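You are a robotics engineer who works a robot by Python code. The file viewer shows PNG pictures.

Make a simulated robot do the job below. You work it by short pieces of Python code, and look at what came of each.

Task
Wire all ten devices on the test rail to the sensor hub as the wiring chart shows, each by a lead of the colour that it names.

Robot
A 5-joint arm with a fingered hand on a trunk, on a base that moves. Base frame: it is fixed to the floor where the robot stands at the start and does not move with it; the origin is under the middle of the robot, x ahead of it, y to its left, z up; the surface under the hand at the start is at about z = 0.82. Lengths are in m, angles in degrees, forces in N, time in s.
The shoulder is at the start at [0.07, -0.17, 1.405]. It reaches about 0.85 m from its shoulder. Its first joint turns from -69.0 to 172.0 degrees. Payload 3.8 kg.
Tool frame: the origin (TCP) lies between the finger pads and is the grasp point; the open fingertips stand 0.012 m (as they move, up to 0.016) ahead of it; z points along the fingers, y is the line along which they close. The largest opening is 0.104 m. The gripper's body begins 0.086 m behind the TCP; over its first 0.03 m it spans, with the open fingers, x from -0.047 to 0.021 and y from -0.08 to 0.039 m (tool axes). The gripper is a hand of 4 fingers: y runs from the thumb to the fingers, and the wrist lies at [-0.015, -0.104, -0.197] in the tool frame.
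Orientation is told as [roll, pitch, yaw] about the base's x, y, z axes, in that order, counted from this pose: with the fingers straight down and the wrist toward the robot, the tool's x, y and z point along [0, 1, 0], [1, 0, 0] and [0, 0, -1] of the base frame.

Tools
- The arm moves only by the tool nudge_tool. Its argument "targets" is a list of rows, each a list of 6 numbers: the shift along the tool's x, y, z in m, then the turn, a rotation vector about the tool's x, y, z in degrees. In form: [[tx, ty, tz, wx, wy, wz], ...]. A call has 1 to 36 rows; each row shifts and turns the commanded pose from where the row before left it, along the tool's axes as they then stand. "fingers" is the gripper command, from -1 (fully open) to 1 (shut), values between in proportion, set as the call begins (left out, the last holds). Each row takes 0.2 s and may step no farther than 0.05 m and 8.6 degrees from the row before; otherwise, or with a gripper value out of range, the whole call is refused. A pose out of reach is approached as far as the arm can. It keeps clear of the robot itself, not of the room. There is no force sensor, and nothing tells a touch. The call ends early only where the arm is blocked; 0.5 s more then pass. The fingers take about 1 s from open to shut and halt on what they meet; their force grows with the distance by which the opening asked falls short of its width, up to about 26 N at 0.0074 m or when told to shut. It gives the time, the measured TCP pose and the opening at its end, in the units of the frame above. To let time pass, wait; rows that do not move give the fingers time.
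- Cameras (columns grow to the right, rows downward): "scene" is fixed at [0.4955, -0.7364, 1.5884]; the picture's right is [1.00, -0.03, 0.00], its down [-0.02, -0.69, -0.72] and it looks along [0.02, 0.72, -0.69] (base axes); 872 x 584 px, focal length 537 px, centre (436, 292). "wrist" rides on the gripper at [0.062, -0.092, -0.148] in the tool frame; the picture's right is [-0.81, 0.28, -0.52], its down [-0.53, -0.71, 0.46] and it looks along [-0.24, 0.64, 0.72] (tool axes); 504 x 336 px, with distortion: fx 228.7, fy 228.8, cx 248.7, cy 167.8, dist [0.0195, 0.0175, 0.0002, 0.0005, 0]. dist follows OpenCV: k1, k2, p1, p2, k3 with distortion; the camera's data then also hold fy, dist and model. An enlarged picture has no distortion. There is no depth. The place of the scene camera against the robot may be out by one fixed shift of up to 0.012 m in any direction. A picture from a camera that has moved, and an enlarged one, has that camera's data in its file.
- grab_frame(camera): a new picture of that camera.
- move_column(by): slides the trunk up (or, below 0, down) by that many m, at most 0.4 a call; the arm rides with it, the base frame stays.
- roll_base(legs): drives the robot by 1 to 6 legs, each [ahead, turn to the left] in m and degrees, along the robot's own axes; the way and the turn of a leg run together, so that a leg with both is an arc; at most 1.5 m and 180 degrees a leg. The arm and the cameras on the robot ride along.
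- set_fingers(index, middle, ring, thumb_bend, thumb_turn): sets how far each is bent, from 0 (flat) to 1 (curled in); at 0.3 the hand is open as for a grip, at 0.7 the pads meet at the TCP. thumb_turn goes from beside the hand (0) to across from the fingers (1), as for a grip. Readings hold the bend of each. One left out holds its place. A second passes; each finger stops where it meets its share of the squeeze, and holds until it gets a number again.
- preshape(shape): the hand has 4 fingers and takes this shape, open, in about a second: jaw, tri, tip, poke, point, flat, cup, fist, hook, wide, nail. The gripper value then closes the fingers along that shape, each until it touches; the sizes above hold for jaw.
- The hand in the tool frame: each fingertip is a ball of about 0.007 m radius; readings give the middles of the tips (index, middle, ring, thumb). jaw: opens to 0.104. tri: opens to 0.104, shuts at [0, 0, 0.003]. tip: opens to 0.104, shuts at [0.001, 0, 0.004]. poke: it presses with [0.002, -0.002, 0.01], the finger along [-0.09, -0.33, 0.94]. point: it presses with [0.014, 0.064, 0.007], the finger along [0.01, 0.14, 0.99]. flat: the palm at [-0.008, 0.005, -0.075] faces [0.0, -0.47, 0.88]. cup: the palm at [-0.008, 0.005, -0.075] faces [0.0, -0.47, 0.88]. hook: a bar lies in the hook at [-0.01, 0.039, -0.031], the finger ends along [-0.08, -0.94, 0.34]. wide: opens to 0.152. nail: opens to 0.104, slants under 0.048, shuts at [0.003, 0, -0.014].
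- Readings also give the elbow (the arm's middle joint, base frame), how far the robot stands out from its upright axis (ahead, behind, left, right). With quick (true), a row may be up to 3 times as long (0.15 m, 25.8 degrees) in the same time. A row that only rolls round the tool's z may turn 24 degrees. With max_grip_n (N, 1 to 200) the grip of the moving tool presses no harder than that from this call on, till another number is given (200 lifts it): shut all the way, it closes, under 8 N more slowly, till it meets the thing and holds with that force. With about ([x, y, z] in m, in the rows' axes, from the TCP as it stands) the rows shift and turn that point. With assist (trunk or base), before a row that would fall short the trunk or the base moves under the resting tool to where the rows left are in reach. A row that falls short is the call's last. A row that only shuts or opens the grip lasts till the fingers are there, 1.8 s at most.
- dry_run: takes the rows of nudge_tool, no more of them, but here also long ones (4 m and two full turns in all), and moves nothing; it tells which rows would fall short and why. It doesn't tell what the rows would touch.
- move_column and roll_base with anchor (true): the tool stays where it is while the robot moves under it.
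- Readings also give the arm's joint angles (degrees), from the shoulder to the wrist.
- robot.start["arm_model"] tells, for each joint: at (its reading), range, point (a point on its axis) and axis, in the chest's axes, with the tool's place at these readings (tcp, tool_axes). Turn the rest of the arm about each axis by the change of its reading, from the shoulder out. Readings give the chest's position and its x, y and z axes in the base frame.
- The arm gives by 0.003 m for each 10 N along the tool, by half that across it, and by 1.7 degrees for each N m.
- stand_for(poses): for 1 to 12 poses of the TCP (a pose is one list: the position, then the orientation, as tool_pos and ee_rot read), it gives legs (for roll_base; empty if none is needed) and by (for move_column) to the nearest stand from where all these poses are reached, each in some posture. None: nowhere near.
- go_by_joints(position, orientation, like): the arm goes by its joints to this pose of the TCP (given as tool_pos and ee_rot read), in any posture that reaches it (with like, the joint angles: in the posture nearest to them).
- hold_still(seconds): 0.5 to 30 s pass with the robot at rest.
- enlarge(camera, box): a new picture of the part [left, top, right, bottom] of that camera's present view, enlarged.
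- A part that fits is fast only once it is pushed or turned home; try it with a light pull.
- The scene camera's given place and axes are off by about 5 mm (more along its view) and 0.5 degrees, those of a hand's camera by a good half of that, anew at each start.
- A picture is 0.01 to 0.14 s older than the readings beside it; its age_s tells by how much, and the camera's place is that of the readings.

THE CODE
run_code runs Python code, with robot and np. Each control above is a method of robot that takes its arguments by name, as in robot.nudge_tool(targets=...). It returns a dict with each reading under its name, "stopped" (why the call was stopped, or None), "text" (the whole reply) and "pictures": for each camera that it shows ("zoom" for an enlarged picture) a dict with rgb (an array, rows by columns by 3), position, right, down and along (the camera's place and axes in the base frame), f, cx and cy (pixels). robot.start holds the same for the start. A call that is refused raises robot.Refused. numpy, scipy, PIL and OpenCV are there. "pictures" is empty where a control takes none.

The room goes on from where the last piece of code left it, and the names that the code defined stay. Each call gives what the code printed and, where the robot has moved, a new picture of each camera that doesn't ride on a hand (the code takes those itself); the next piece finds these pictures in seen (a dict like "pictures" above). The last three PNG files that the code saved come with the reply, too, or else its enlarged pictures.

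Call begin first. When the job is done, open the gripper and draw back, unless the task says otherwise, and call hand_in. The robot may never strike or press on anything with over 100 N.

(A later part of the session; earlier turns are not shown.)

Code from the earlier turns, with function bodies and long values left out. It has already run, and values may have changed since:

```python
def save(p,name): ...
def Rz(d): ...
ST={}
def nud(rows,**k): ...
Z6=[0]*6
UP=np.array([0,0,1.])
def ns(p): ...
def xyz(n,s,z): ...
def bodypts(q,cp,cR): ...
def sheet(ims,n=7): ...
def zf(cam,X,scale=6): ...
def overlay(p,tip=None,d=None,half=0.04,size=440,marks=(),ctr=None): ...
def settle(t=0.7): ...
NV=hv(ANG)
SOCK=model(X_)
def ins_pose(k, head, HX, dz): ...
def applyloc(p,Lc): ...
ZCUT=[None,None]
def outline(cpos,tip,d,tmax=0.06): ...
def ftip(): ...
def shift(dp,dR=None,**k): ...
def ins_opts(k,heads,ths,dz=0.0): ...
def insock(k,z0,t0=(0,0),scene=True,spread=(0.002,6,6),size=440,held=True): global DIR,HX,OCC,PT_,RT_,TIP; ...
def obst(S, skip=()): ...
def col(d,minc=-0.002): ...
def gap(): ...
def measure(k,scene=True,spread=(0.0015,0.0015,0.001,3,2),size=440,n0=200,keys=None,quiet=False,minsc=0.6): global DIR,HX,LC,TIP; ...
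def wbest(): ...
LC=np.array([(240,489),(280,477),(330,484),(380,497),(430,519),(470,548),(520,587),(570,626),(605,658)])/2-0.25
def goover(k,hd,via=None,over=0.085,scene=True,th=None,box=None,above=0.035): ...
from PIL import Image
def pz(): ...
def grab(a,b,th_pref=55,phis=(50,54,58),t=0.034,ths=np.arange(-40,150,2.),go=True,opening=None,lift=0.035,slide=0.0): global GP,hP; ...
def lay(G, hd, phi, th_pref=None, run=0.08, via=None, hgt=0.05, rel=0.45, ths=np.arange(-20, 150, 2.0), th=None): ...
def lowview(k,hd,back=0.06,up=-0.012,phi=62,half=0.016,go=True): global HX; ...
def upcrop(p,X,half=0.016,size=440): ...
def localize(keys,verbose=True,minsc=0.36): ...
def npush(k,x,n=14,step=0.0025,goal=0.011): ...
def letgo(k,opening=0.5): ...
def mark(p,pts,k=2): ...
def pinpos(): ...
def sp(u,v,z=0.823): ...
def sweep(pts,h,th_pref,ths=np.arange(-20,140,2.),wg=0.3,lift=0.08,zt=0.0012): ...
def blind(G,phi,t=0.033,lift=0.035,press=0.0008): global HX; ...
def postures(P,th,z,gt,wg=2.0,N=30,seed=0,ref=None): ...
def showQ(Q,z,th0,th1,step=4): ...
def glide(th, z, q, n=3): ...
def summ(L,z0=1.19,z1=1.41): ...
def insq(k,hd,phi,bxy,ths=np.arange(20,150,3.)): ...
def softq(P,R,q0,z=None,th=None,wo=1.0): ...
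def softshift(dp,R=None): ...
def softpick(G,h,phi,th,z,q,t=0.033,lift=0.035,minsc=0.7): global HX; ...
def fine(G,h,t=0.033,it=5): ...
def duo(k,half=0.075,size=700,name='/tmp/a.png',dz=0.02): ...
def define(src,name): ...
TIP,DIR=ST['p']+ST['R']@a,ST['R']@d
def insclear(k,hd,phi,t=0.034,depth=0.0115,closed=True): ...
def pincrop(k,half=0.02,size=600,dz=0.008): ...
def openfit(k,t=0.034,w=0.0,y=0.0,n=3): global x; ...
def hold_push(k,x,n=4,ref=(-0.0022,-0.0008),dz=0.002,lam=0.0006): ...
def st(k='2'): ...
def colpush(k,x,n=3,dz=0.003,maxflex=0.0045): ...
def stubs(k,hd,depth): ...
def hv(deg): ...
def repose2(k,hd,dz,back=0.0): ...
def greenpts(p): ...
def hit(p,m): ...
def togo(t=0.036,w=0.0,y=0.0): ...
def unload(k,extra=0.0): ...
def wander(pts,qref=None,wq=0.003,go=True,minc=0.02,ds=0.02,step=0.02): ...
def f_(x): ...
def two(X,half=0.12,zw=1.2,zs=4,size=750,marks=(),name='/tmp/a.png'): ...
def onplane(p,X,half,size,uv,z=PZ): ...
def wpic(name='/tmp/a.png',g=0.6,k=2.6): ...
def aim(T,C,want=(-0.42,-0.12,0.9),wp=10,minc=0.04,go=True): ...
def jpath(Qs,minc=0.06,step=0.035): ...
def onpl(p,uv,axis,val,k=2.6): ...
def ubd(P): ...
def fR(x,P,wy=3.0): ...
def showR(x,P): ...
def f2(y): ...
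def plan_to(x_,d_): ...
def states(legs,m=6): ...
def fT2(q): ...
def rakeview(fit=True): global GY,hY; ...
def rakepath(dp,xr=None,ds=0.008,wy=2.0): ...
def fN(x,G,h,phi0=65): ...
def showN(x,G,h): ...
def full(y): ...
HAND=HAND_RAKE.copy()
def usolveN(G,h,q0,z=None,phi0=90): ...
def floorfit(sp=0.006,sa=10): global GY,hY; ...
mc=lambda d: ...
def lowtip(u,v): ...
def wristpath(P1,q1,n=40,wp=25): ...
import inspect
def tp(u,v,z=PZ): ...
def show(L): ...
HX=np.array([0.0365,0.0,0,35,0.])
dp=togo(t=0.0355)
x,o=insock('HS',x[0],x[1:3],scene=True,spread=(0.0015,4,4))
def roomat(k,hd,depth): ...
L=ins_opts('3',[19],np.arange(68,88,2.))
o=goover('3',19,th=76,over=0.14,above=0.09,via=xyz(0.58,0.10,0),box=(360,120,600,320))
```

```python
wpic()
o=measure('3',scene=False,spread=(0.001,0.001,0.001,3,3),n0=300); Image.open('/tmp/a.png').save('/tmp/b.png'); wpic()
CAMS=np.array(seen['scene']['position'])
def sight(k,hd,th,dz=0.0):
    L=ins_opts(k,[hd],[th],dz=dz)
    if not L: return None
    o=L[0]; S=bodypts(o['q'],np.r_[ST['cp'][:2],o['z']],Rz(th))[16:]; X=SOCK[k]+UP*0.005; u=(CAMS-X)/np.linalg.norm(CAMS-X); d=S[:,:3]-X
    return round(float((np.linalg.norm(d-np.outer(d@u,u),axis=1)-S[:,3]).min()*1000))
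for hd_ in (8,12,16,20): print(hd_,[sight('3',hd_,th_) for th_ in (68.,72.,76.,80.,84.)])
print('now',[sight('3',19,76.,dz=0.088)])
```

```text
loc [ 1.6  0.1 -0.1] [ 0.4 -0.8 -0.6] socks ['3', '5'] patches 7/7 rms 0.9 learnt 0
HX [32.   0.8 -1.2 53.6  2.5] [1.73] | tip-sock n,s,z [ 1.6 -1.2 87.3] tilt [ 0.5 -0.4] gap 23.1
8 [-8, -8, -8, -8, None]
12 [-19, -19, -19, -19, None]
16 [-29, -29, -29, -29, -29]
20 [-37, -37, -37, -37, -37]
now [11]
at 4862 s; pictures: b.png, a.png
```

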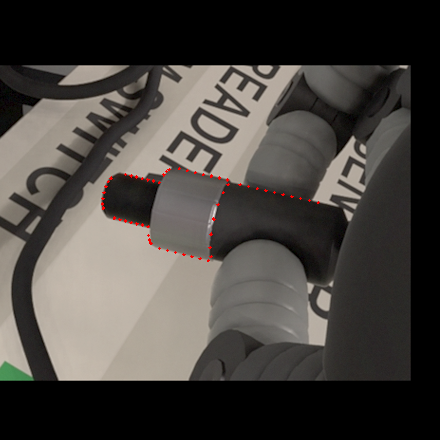

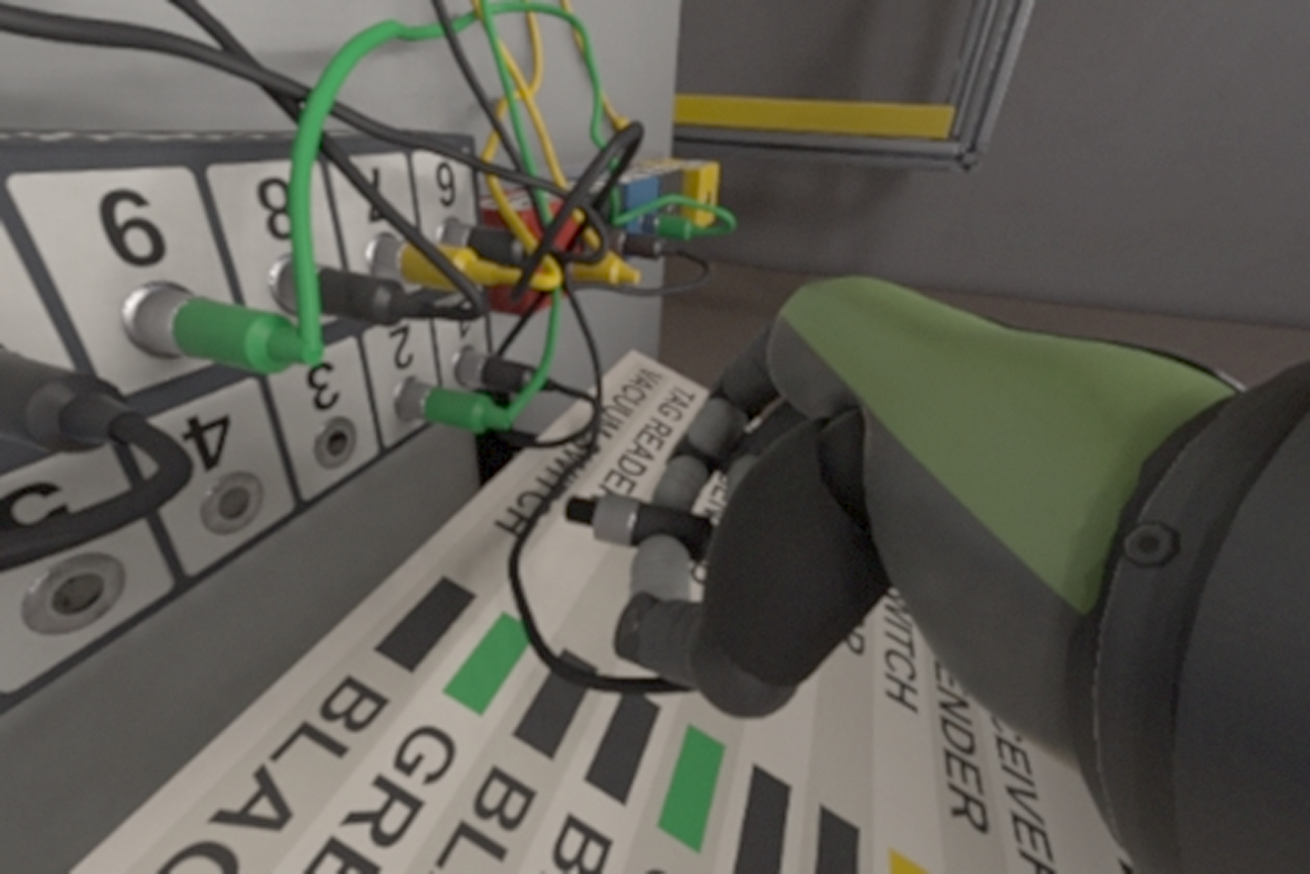

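```python
col(-0.035); settle(0.5); p1=overlay(zf('wrist',SOCK['3']+UP*0.03,1.6),ctr=SOCK['3']+UP*0.03,half=0.085,size=750,marks=[SOCK['3']])
col(-0.028); settle(0.5); o=measure('3',scene=False,spread=(0.001,0.001,0.001,4,3),n0=300); Image.open('/tmp/a.png').save('/tmp/b.png'); print(wbest(),ftip())
p2=overlay(zf('wrist',SOCK['3']+UP*0.03,1.6),ctr=SOCK['3']+UP*0.03,half=0.085,size=750,marks=[SOCK['3']]); save(np.hstack([p1,p2]),'/tmp/a.png')
```

```text
loc [0.5 0.7 0.2] [ 0.3 -0.8  0.5] socks ['3', '4', '5'] patches 3/3 rms 0.6 learnt 4
HX [32.1  0.5 -0.9 52.2  1.7] [1.23] | tip-sock n,s,z [ 1.9 -1.7 24. ] tilt [ 2.1 -0.9] gap 23.1
0.1 [  2.9  10.3 -12.8   2.2 -12.8 -16.6]
at 4865 s; pictures: scene, b.png, a.png
```

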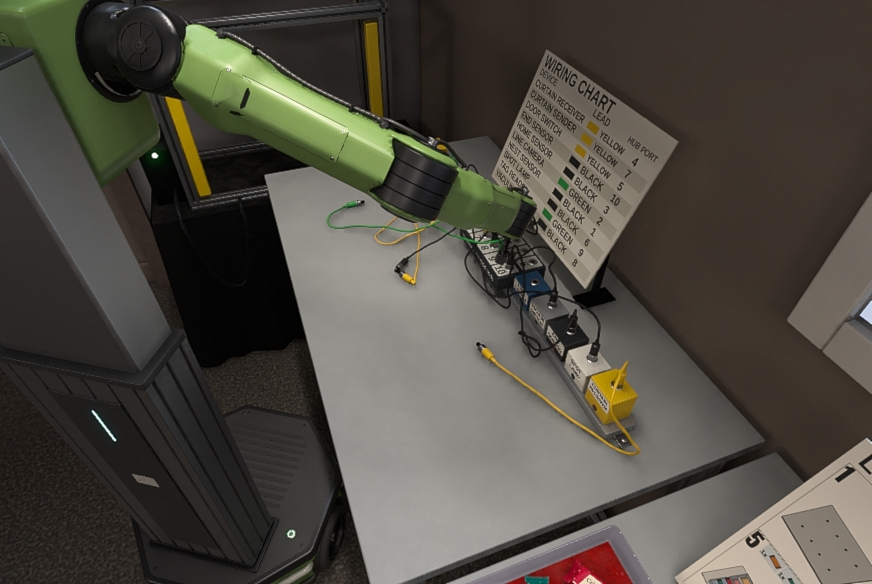

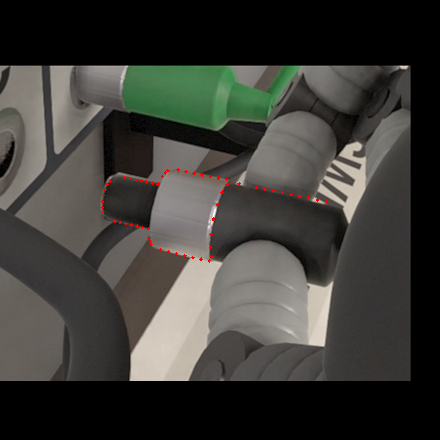

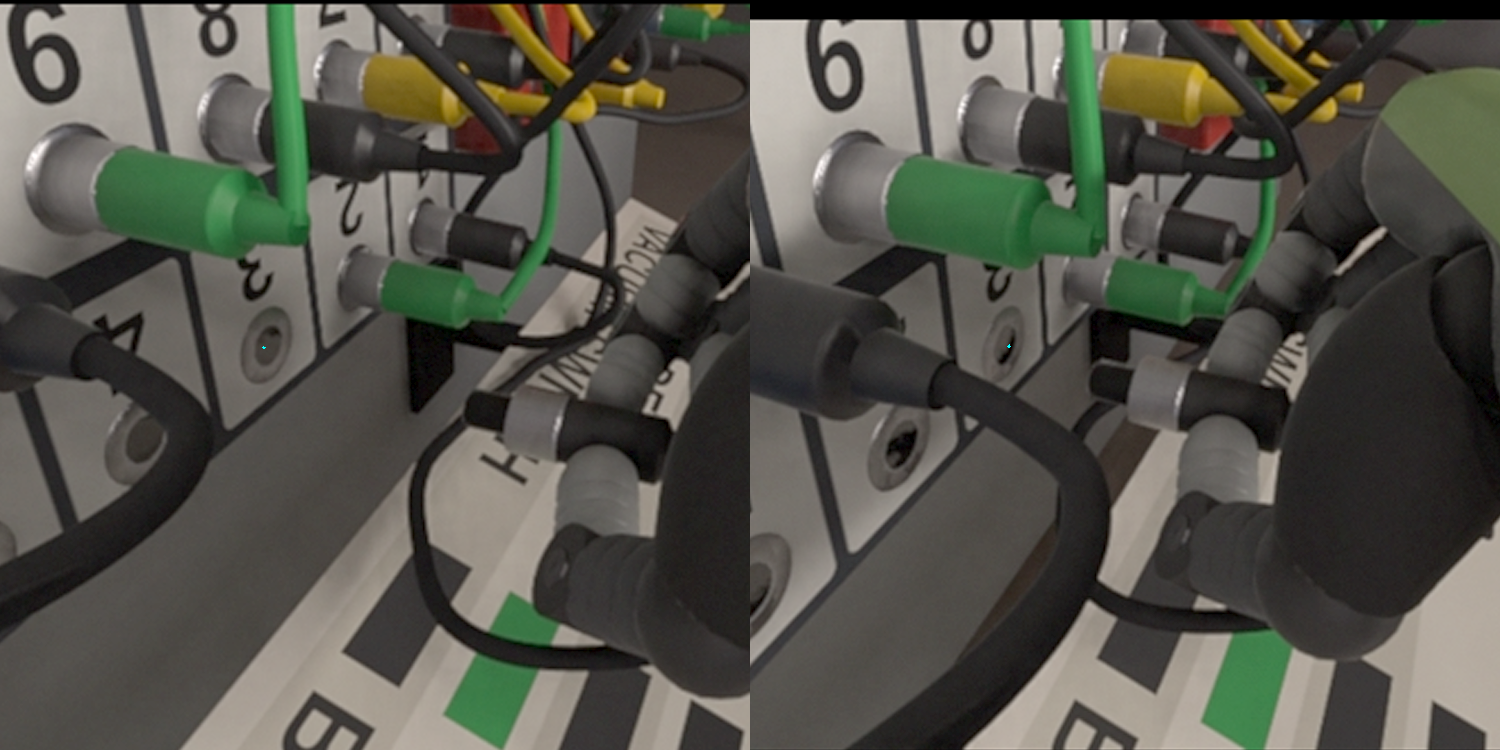

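```python
for hd_ in (12,14,16): print(hd_,roomat('3',hd_,0.005),roomat('3',hd_,0.0105),stubs('3',hd_,0.005))
repose('3',14,0.016); o=measure('3',scene=False,spread=(0.001,0.001,0.001,3,3),n0=300); Image.open('/tmp/a.png').save('/tmp/b.png'); print(wbest(),ftip(),headnow2())
def wv(k,half=0.085,z=1.6,size=750,dz=0.03): return overlay(zf('wrist',SOCK[k]+UP*dz,z),ctr=SOCK[k]+UP*dz,half=half,size=size,marks=[SOCK[k]])
save(wv('3'),'/tmp/a.png')
```

```text
12 (np.float64(2.3), 8) (np.float64(-2.1), 8) [ 34.  -0. -10.   0.   9.]
14 (np.float64(3.1), 3) (np.float64(-0.7), 8) [ 35.   1. -11.   2.   7.]
16 (np.float64(2.8), 3) (np.float64(0.9), 8) [ 36.   3. -13.   4.   5.]
  loc [ 0.6  0.3 -1.9] [-0.3  0.1 -0.3] socks ['3', '5'] patches 2/2 rms 0.4 learnt 0
HX [32.7  2.2 -0.  53.3  1.7] [1.2] | tip-sock n,s,z [ 2.7  1.5 14. ] tilt [-1.1 -0.1] gap 23.1
0.6 [  2.9  10.3 -12.8   2.2 -12.8 -16.6] 13.131398420918465
at 4867 s; pictures: scene, b.png, a.png
```

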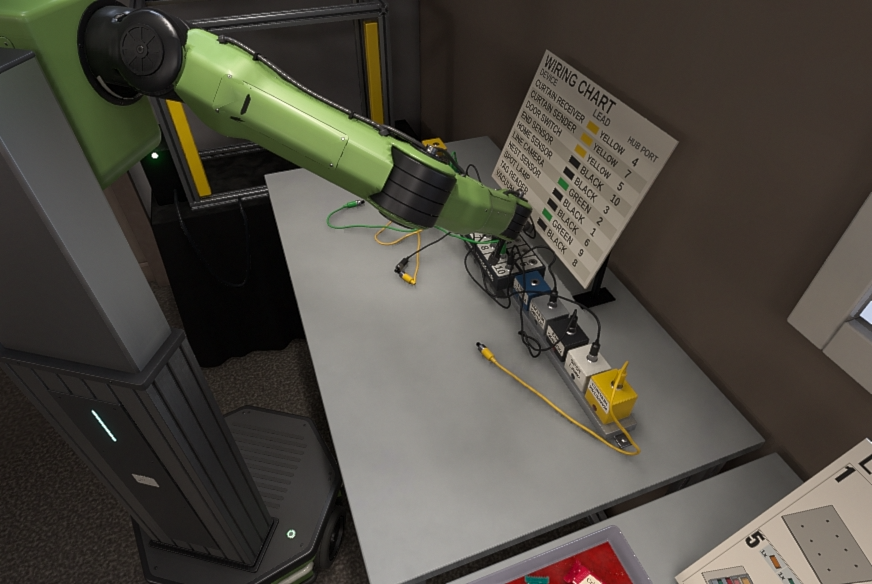

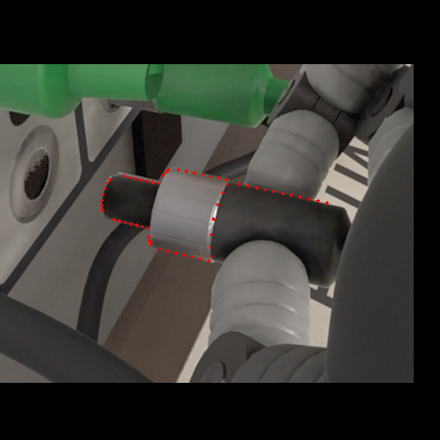

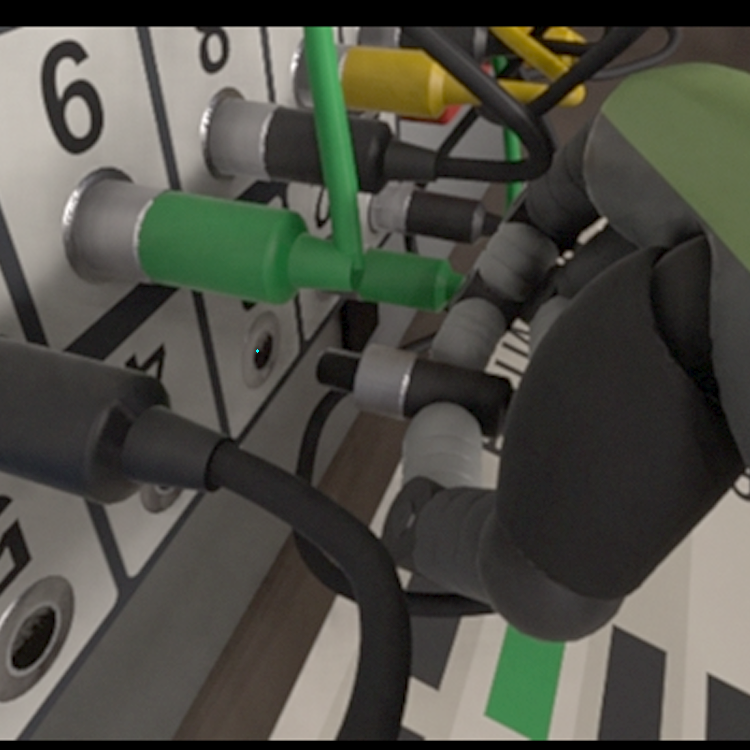

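```python
HX=np.array([0.0322,0.0004,-0.0011,53.3,2.0]); mfix('3'); ok=align2('3'); print(ok,gap(),ftip())
def tipview(k,half=0.03,size=700): 
    p=zf('wrist',SOCK[k]+UP*0.012,4.5); return overlay(applyloc(p,LC),TIP,DIR,ctr=SOCK[k]+UP*0.012,half=half,size=size,marks=[SOCK[k]])
save(np.hstack([wv('3',size=700),tipview('3')]),'/tmp/a.png')
```

```text
loc [ 0.6  0.3 -1.9] [-0.3  0.1 -0.3] socks ['3', '5'] patches 2/2 rms 0.4 learnt 0
   tip-sock [ 1.2  0.2 14.5] tilt [-1.2  0.2]
  loc [-0.6  1.3 -0.5] [-0.8 -0.9 -0.3] socks ['5'] patches 3/3 rms 0.6 learnt 0
   tip-sock [-0.4  0.1  3.9] tilt [-1.1  0.2]
True 23.1 [  2.9  10.3 -12.8   2.2 -12.8 -16.6]
at 4869 s; pictures: scene, a.png
```

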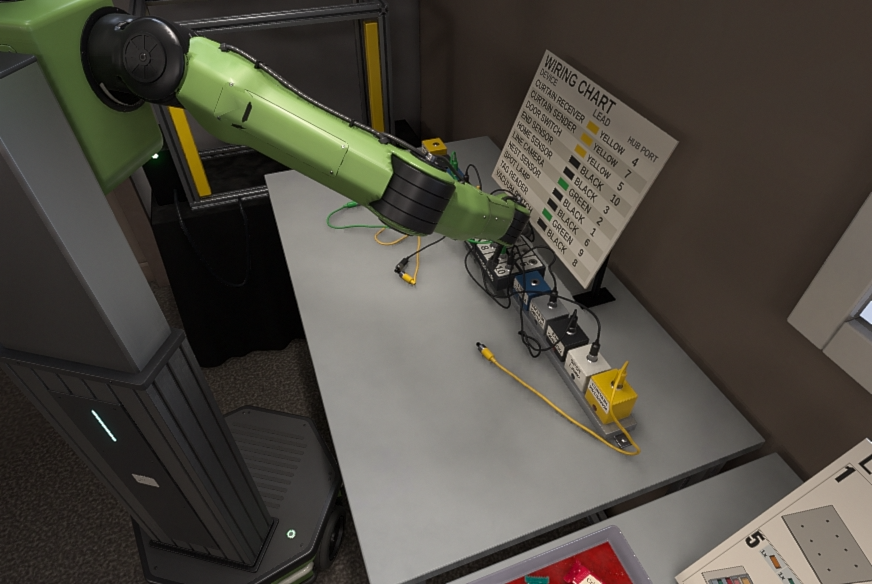

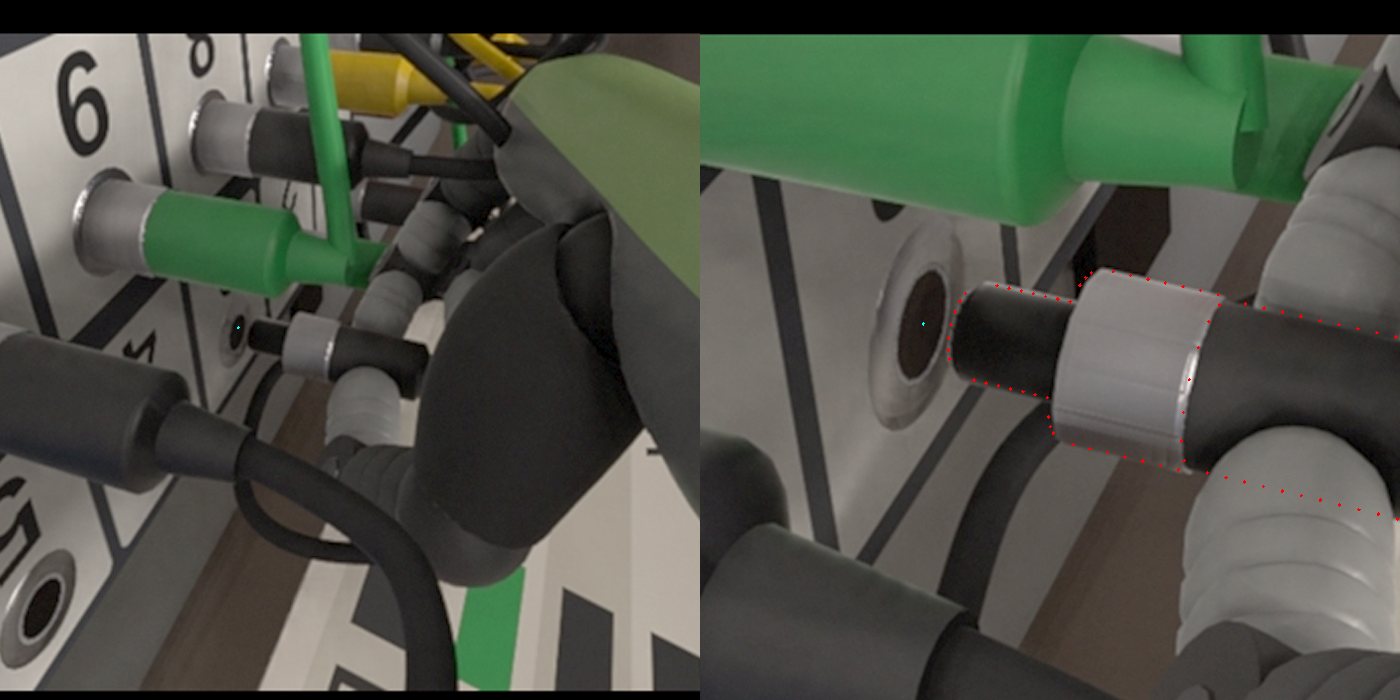

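```python
x=enter2('3',goal=0.0055,scene=False); print(x,HX,gap(),wbest()); Image.open('/tmp/a.png').save('/tmp/b.png'); save(wv('3'),'/tmp/a.png')
```

```text
3 depth -0.1 tilt n 3.9 s 0.7 [0.7] HX [31.7 -1.1 -0.9 48.1  1. ] tool [10.5  4.1 25. ] [  2.9  10.3 -12.8   2.2 -12.8 -16.6]
3 depth -0.7 tilt n 2.4 s 1.0 [0.98] HX [31.3 -1.3 -1.4 49.2  1.5] tool [11.1  4.4 25.1] [  2.9  10.3 -12.8   2.2 -12.8 -16.6]
3 depth 2.0 tilt n -1.7 s -2.0 [1.04] HX [32.3  1.4 -0.7 54.  -0.3] tool [11.9  4.7 23.4] [  2.7  11.3 -12.3   2.6 -13.6 -15.1]
3 depth 2.1 tilt n -2.0 s -2.2 [1.01] HX [32.3  1.5 -0.6 54.4 -0.4] tool [12.   4.6 23.4] [  2.7  11.3 -12.3   2.6 -13.6 -15.1]
3 depth 3.2 tilt n -2.3 s -3.2 [0.97] HX [32.3  1.9 -0.3 54.7 -1.1] tool [11.8  4.7 22.2] [  2.7  11.3 -12.3   2.4 -13.2 -16. ]
3 depth 3.4 tilt n -1.9 s -2.2 [0.97] HX [32.   1.5 -0.7 54.  -0.3] tool [11.8  4.6 21.7] [  2.7  11.3 -12.3   2.4 -13.2 -16. ]
3 depth 3.5 tilt n -1.7 s -1.3 [0.96] HX [31.9  1.3 -0.7 53.9  0.3] tool [11.9  4.3 21.5] [  2.7  11.3 -12.3   2.4 -13.2 -16. ]
3 depth 3.5 tilt n -2.0 s -1.4 [0.96] HX [31.8  1.4 -0.7 54.2  0.4] tool [12.   4.3 21.5] [  2.7  11.3 -12.3   2.4 -13.2 -16. ]
[ 0.0035 -1.956  -1.3781 -0.      0.0001] [ 0.0318  0.0014 -0.0007 54.1577  0.3761] 24.5 1.0
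at 4879 s; pictures: scene, b.png, a.png
```

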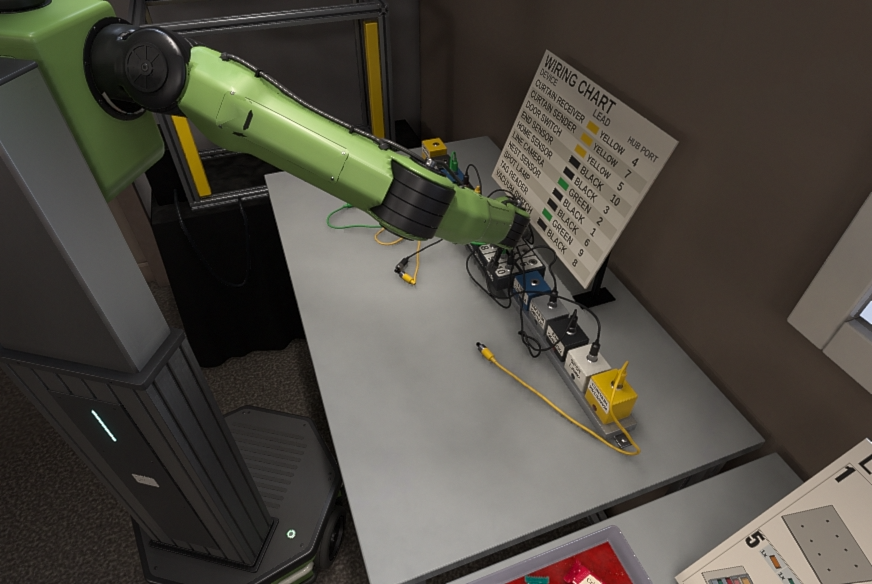

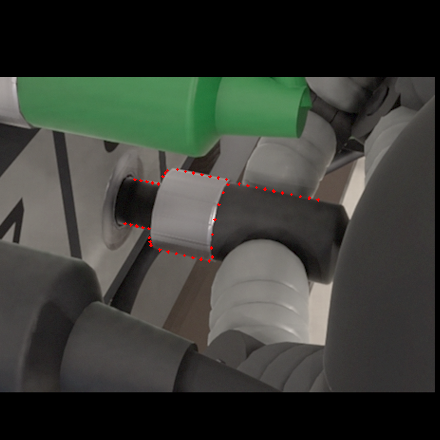

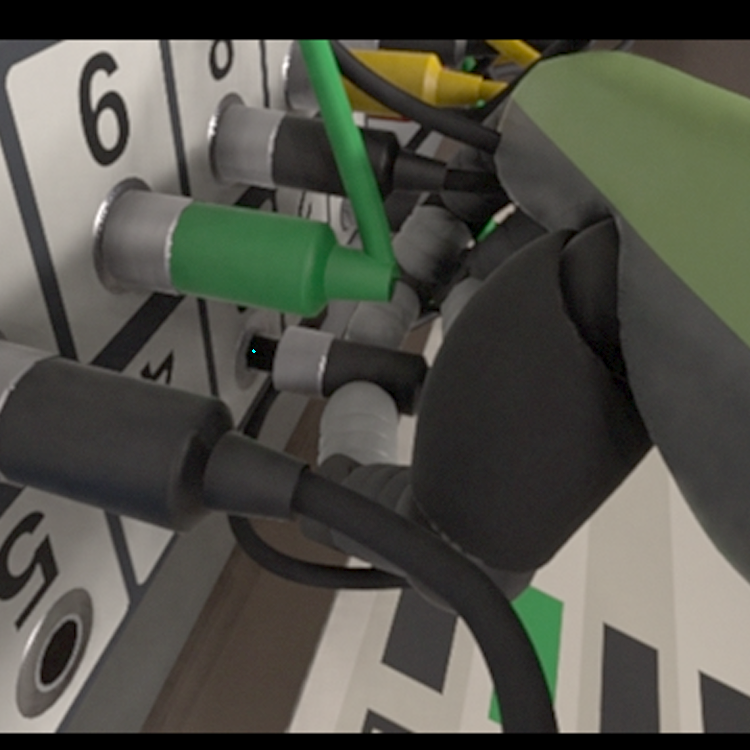

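```python
def flex(): return float(np.linalg.norm(ST['cR'][:2,2]))
print('flex %.4f'%flex(),ST['cR'][:2,2],ST['cp'])
def colpush2(k,x,n=1,dz=0.0025,maxflex=0.0045,scene=False):
    ims=[]
    for i in range(n):
        col(-dz); settle(0.5); x,o=insock(k,x[0]+0.0008,x[1:3]*0.5,scene=scene,spread=(0.0025,3,3)); ims+=o[:1]
        print('   chest z %.4f flex %.4f gap %.1f w %.1f'%(ST['cp'][2],flex(),gap(),wbest()))
        if x[0]>0.0103 or gap()<19.5 or abs(wbest())>4.2 or flex()>maxflex: break
    save(sheet(ims,min(4,len(ims))),'/tmp/b.png'); return x
x=colpush2('3',x,n=1,dz=0.002); save(wv('3'),'/tmp/a.png')
```

```text
flex 0.0013 [-0.0012 -0.0004] [-0.0026 -0.0616  1.3156]
3 depth 4.6 tilt n -0.8 s 0.1 [0.9] HX [31.4  0.5 -1.3 52.4  1.6] tool [12.1  4.1 20. ] [  2.7  11.3 -12.3   2.4 -13.2 -16. ]
   chest z 1.3131 flex 0.0015 gap 24.5 w 0.9
at 4880 s; pictures: scene, b.png, a.png
```

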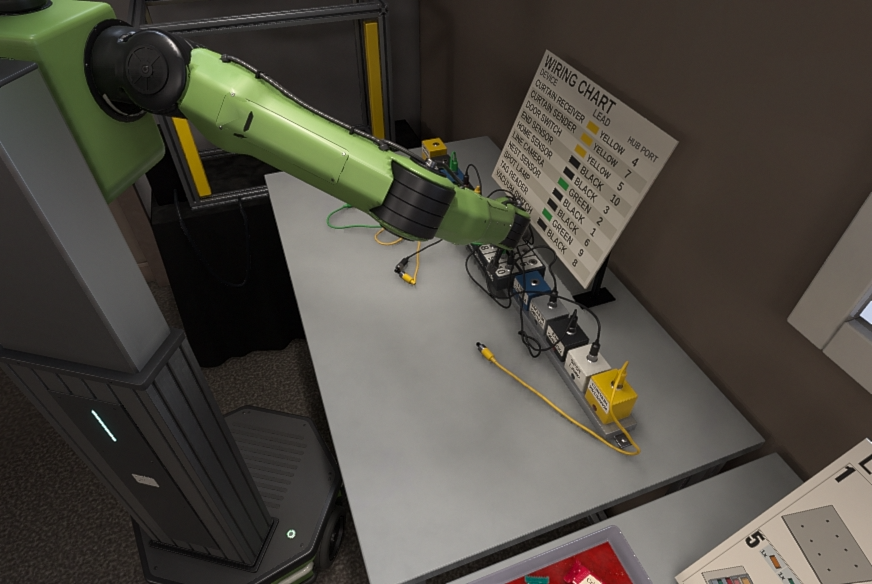

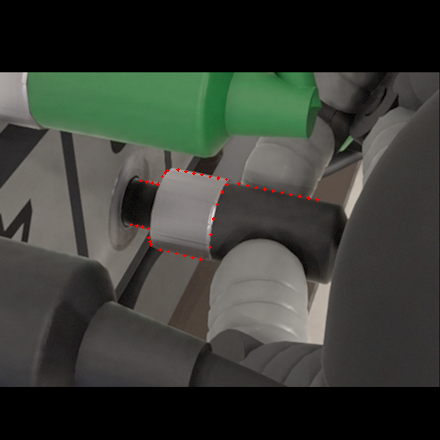

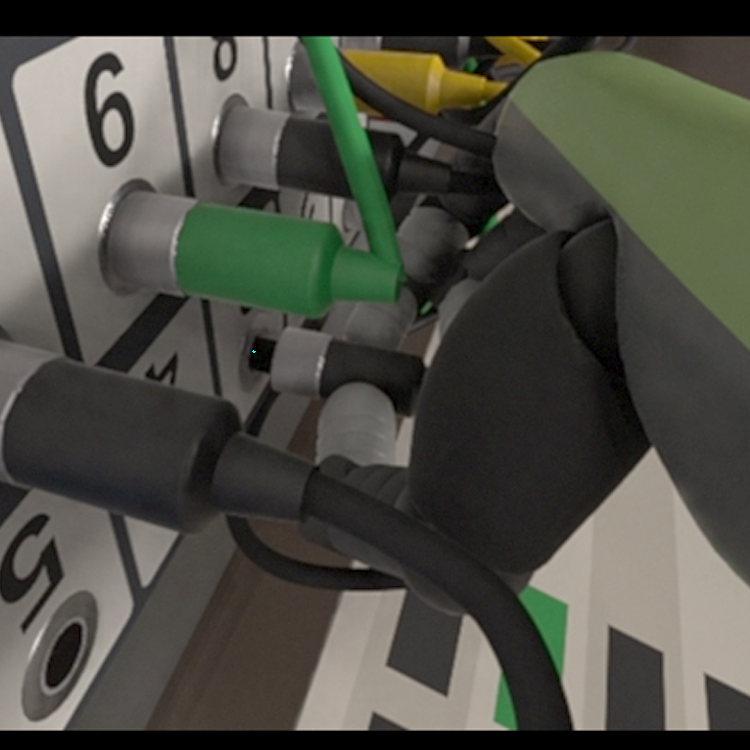

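```python
nud([Z6],fingers=1,max_grip_n=200); settle(0.5); print(gap(),ftip())
x=colpush2('3',x,n=3,dz=0.0025,maxflex=0.0036); save(wv('3'),'/tmp/a.png')
```

```text
24.3 [  4.1  11.1 -12.9   2.4 -13.2 -16. ]
3 depth 6.1 tilt n -1.7 s -2.6 [0.84] HX [31.8  1.2 -0.7 54.1 -1. ] tool [11.8  4.8 18.8] [  4.7   9.8 -13.9   0.7 -12.  -15.4]
   chest z 1.3102 flex 0.0022 gap 21.8 w 0.6
3 depth 6.2 tilt n 0.3 s -2.1 [0.84] HX [31.1  0.6 -1.  52.  -0.9] tool [11.3  5.1 17.9] [  4.7   9.8 -13.9   0.7 -12.  -15.4]
   chest z 1.3088 flex 0.0028 gap 21.8 w 0.5
3 depth 7.0 tilt n -1.0 s -4.1 [0.81] HX [30.7  1.3 -0.7 53.7 -2.5] tool [11.3  5.6 16.8] [  4.7   9.8 -13.9   0.5 -12.3 -16.2]
   chest z 1.3050 flex 0.0035 gap 22.1 w 0.6
at 4884 s; pictures: scene, b.png, a.png
```

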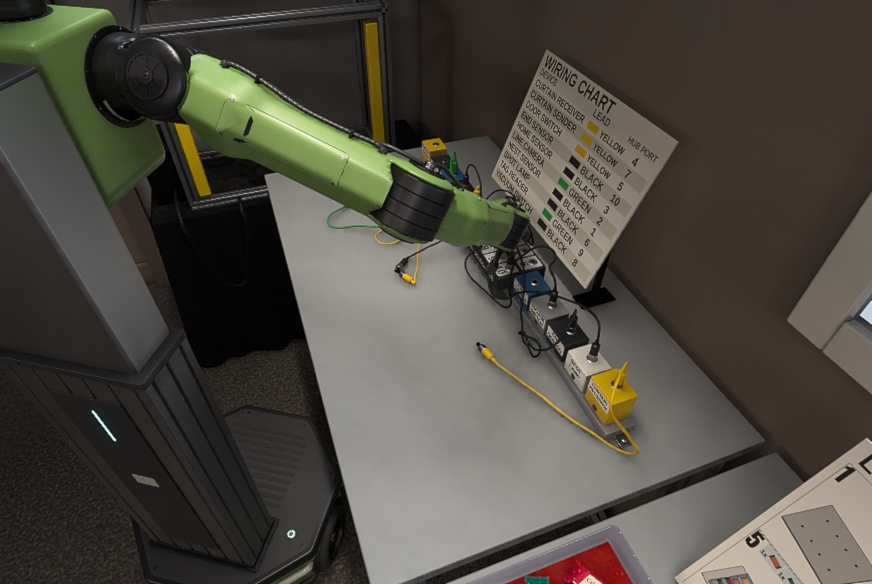

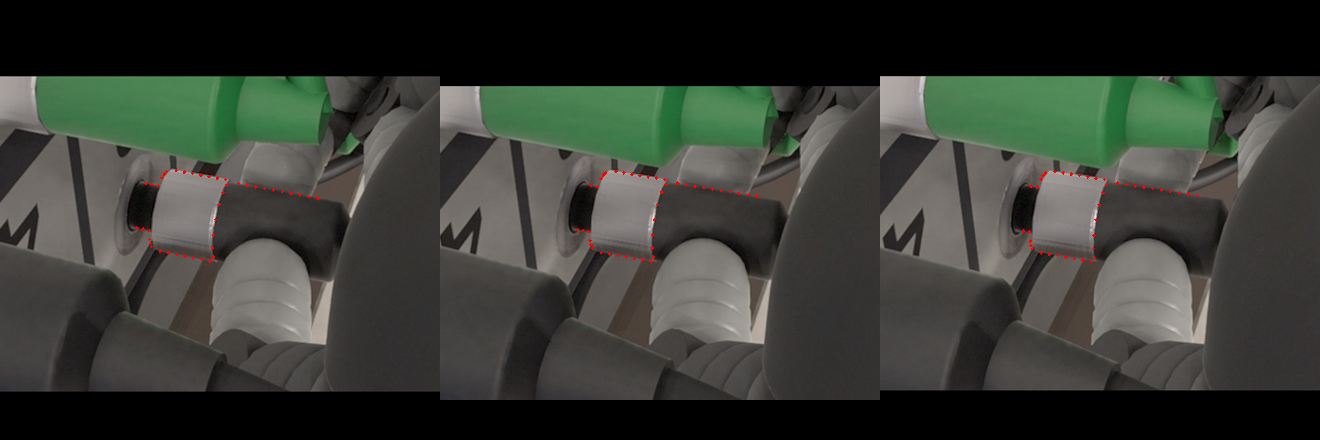

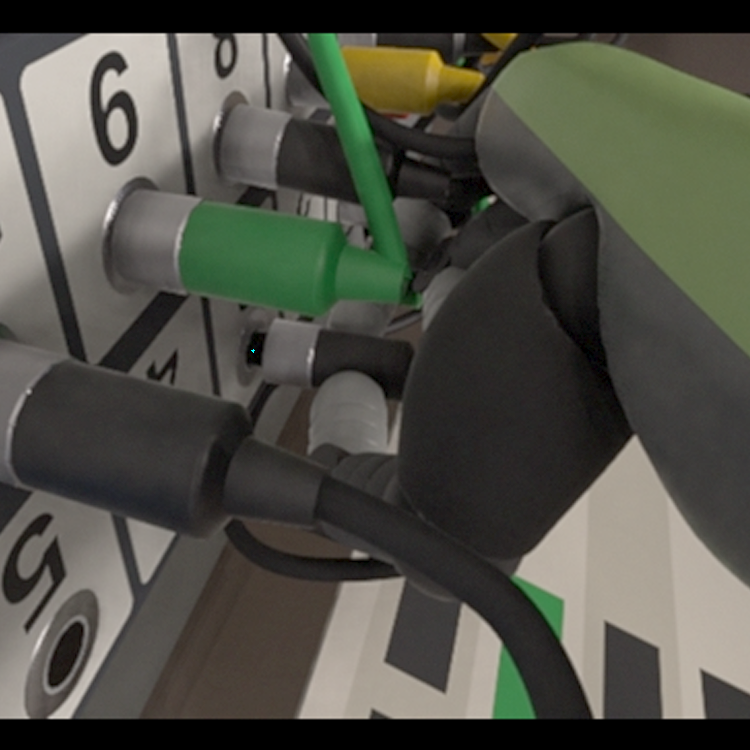

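```python
x=colpush2('3',x,n=1,dz=0.0025,maxflex=0.0045); save(wv('3'),'/tmp/a.png')
```

```text
3 depth 7.0 tilt n 0.0 s -3.9 [0.78] HX [29.9  0.9 -0.9 52.8 -2.6] tool [11.3  5.6 15.9] [  2.7   9.6 -12.9   0.5 -12.3 -16.2]
   chest z 1.3031 flex 0.0043 gap 21.9 w 0.3
at 4885 s; pictures: scene, b.png, a.png
```

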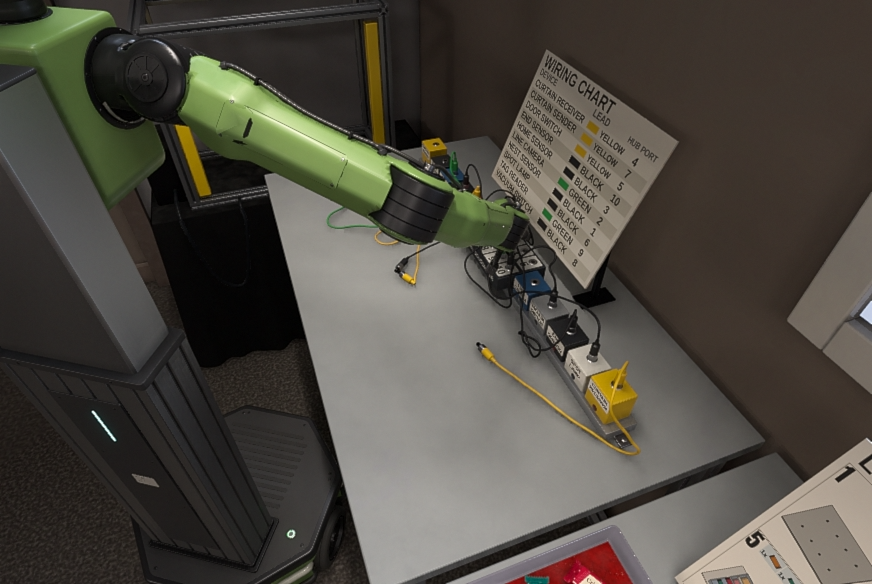

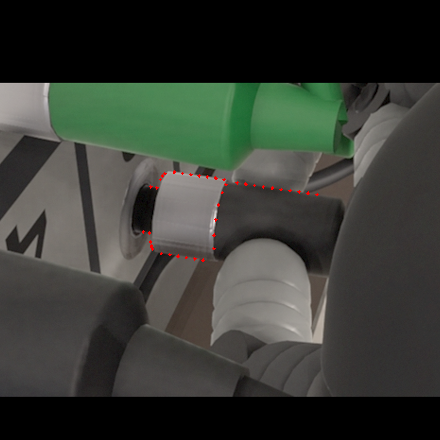

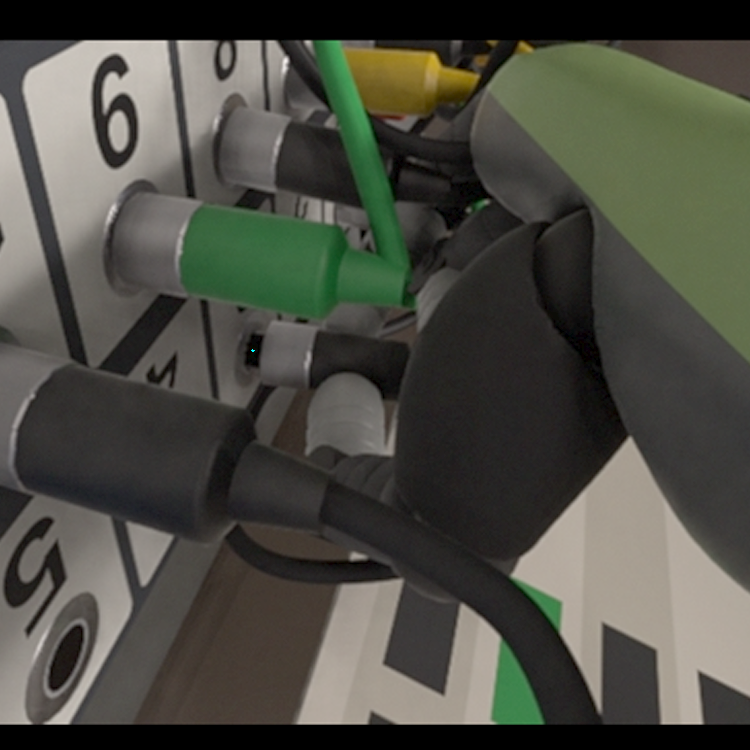

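```python
col(0.004); settle(0.5)
for f in (0.85,0.74,0.64): nud([Z6]*2,fingers=f)
settle(0.5); print(gap(),flex()); col(0.007); col(0.007); settle(0.5); print(flex())
x,o=insock('3',0.006,(0,-2),scene=False,spread=(0.002,4,4)); save(sheet(o,1),'/tmp/b.png'); save(wv('3'),'/tmp/a.png')
```

```text
35.0 0.0037490580980733164
0.0004297125546419957
3 depth 7.3 tilt n -5.3 s -2.2 [0.96] HX [37.1  3.2  1.3 58.   1. ] tool [12.7  2.4 23.2] [  3.   17.6 -13.6   1.8 -17.5 -15.2]
at 4892 s; pictures: scene, b.png, a.png
```

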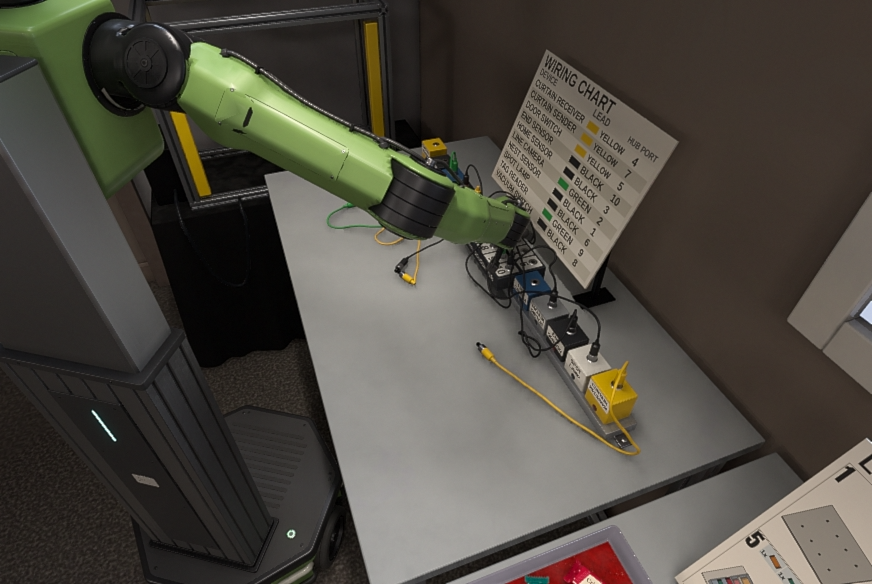

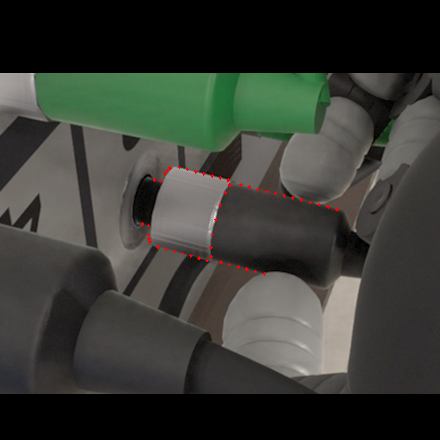

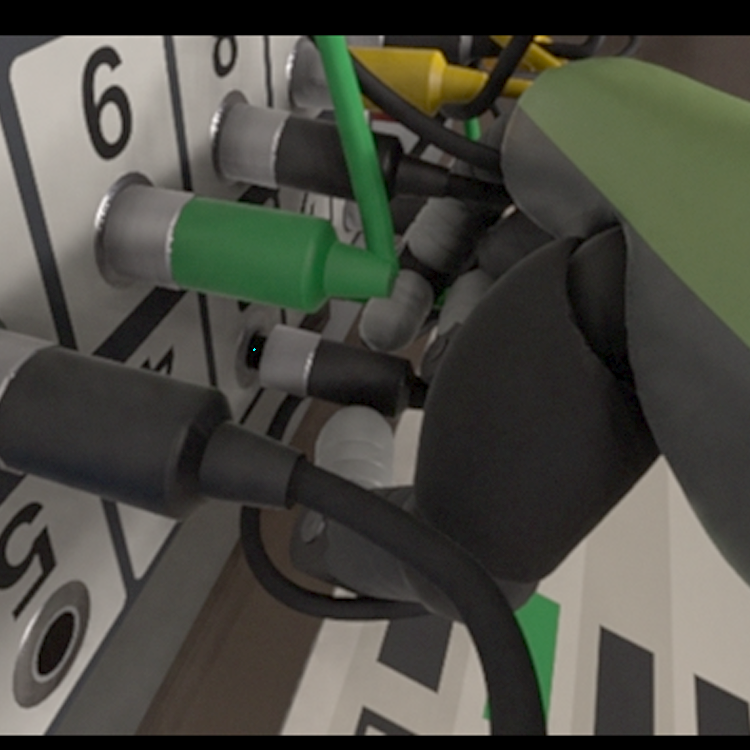

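```python
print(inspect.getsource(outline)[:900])
dp=togo(t=0.039,w=0.0006,y=-0.0002); print(np.round(ns(dp)*1000,1)); shift(dp); settle(0.5)
x,o=insock('3',x[0],x[1:3],scene=False,spread=(0.001,3,3)); dp=togo(t=0.039,w=0.0006,y=-0.0002); print(np.round(ns(dp)*1000,1)); save(sheet(o,1),'/tmp/a.png')
```

```text
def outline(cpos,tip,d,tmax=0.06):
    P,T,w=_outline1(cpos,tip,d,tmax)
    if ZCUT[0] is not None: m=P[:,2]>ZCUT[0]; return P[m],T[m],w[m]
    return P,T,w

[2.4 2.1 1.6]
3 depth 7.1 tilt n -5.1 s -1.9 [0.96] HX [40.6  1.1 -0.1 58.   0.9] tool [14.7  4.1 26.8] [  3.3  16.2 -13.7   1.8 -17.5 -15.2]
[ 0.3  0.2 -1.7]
at 4894 s; pictures: scene, a.png
```

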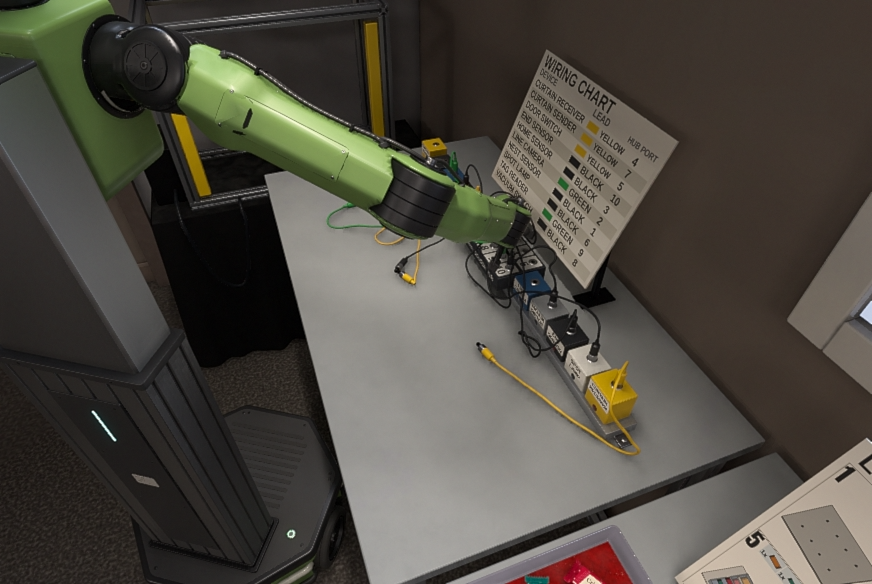

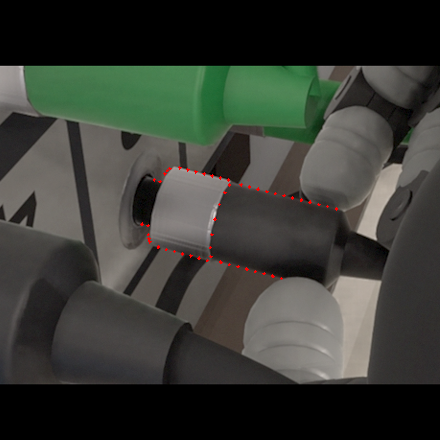

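```python
col(-0.0012); nud([Z6],fingers=1,max_grip_n=8); settle(0.5); nud([Z6],fingers=1,max_grip_n=200); settle(0.5)
x,o=insock('3',x[0],x[1:3],scene=False,spread=(0.001,3,3)); print(gap(),wbest()); assert gap()>20 and abs(wbest())<3
shift(np.clip(np.r_[DIR[:2],0]*0.028,-0.003,0.003)); settle(0.5); x,o=insock('3',x[0],(0,0),scene=False,spread=(0.001,3,3))
x=colpush2('3',x,n=4,dz=0.003,maxflex=0.0036); save(wv('3'),'/tmp/a.png')
```

```text
3 depth 7.0 tilt n -5.0 s -2.3 [0.97] HX [38.8 -0.1 -0.6 58.1  0.6] tool [15.5  5.  24.9] [  3.1  10.5 -14.1   3.  -12.9 -15.6]
23.4 -1.0
3 depth 6.4 tilt n -1.4 s -0.5 [0.91] HX [37.9 -0.4 -0.5 54.1  1.3] tool [13.6  3.9 24.8] [  2.9  10.4 -13.1   2.3 -12.6 -15.5]
3 depth 6.6 tilt n -2.0 s -2.2 [0.92] HX [37.2  0.2 -0.3 55.2 -0.1] tool [13.4  4.7 24. ] [  2.8  10.7 -13.6   1.  -12.4 -16.4]
   chest z 1.3182 flex 0.0009 gap 23.1 w -0.5
3 depth 6.7 tilt n -0.5 s -2.0 [0.89] HX [36.2 -1.  -1.  53.7 -0.3] tool [13.5  5.5 22.8] [  3.5  10.4 -13.9   1.  -12.4 -16.4]
   chest z 1.3142 flex 0.0019 gap 22.8 w -0.9
3 depth 7.5 tilt n -1.3 s -3.8 [0.85] HX [36.1 -0.2 -0.6 54.9 -1.8] tool [13.3  5.8 21.8] [  3.5  10.4 -13.9   0.  -12.6 -16.2]
   chest z 1.3138 flex 0.0024 gap 23.0 w -1.0
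3 depth 7.4 tilt n 0.2 s -3.3 [0.88] HX [35.1 -1.  -1.1 53.2 -1.8] tool [13.   6.3 20.9] [  3.5  10.4 -13.9   0.  -12.6 -16.2]
   chest z 1.3096 flex 0.0033 gap 23.0 w -1.0
at 4904 s; pictures: scene, b.png, a.png
```

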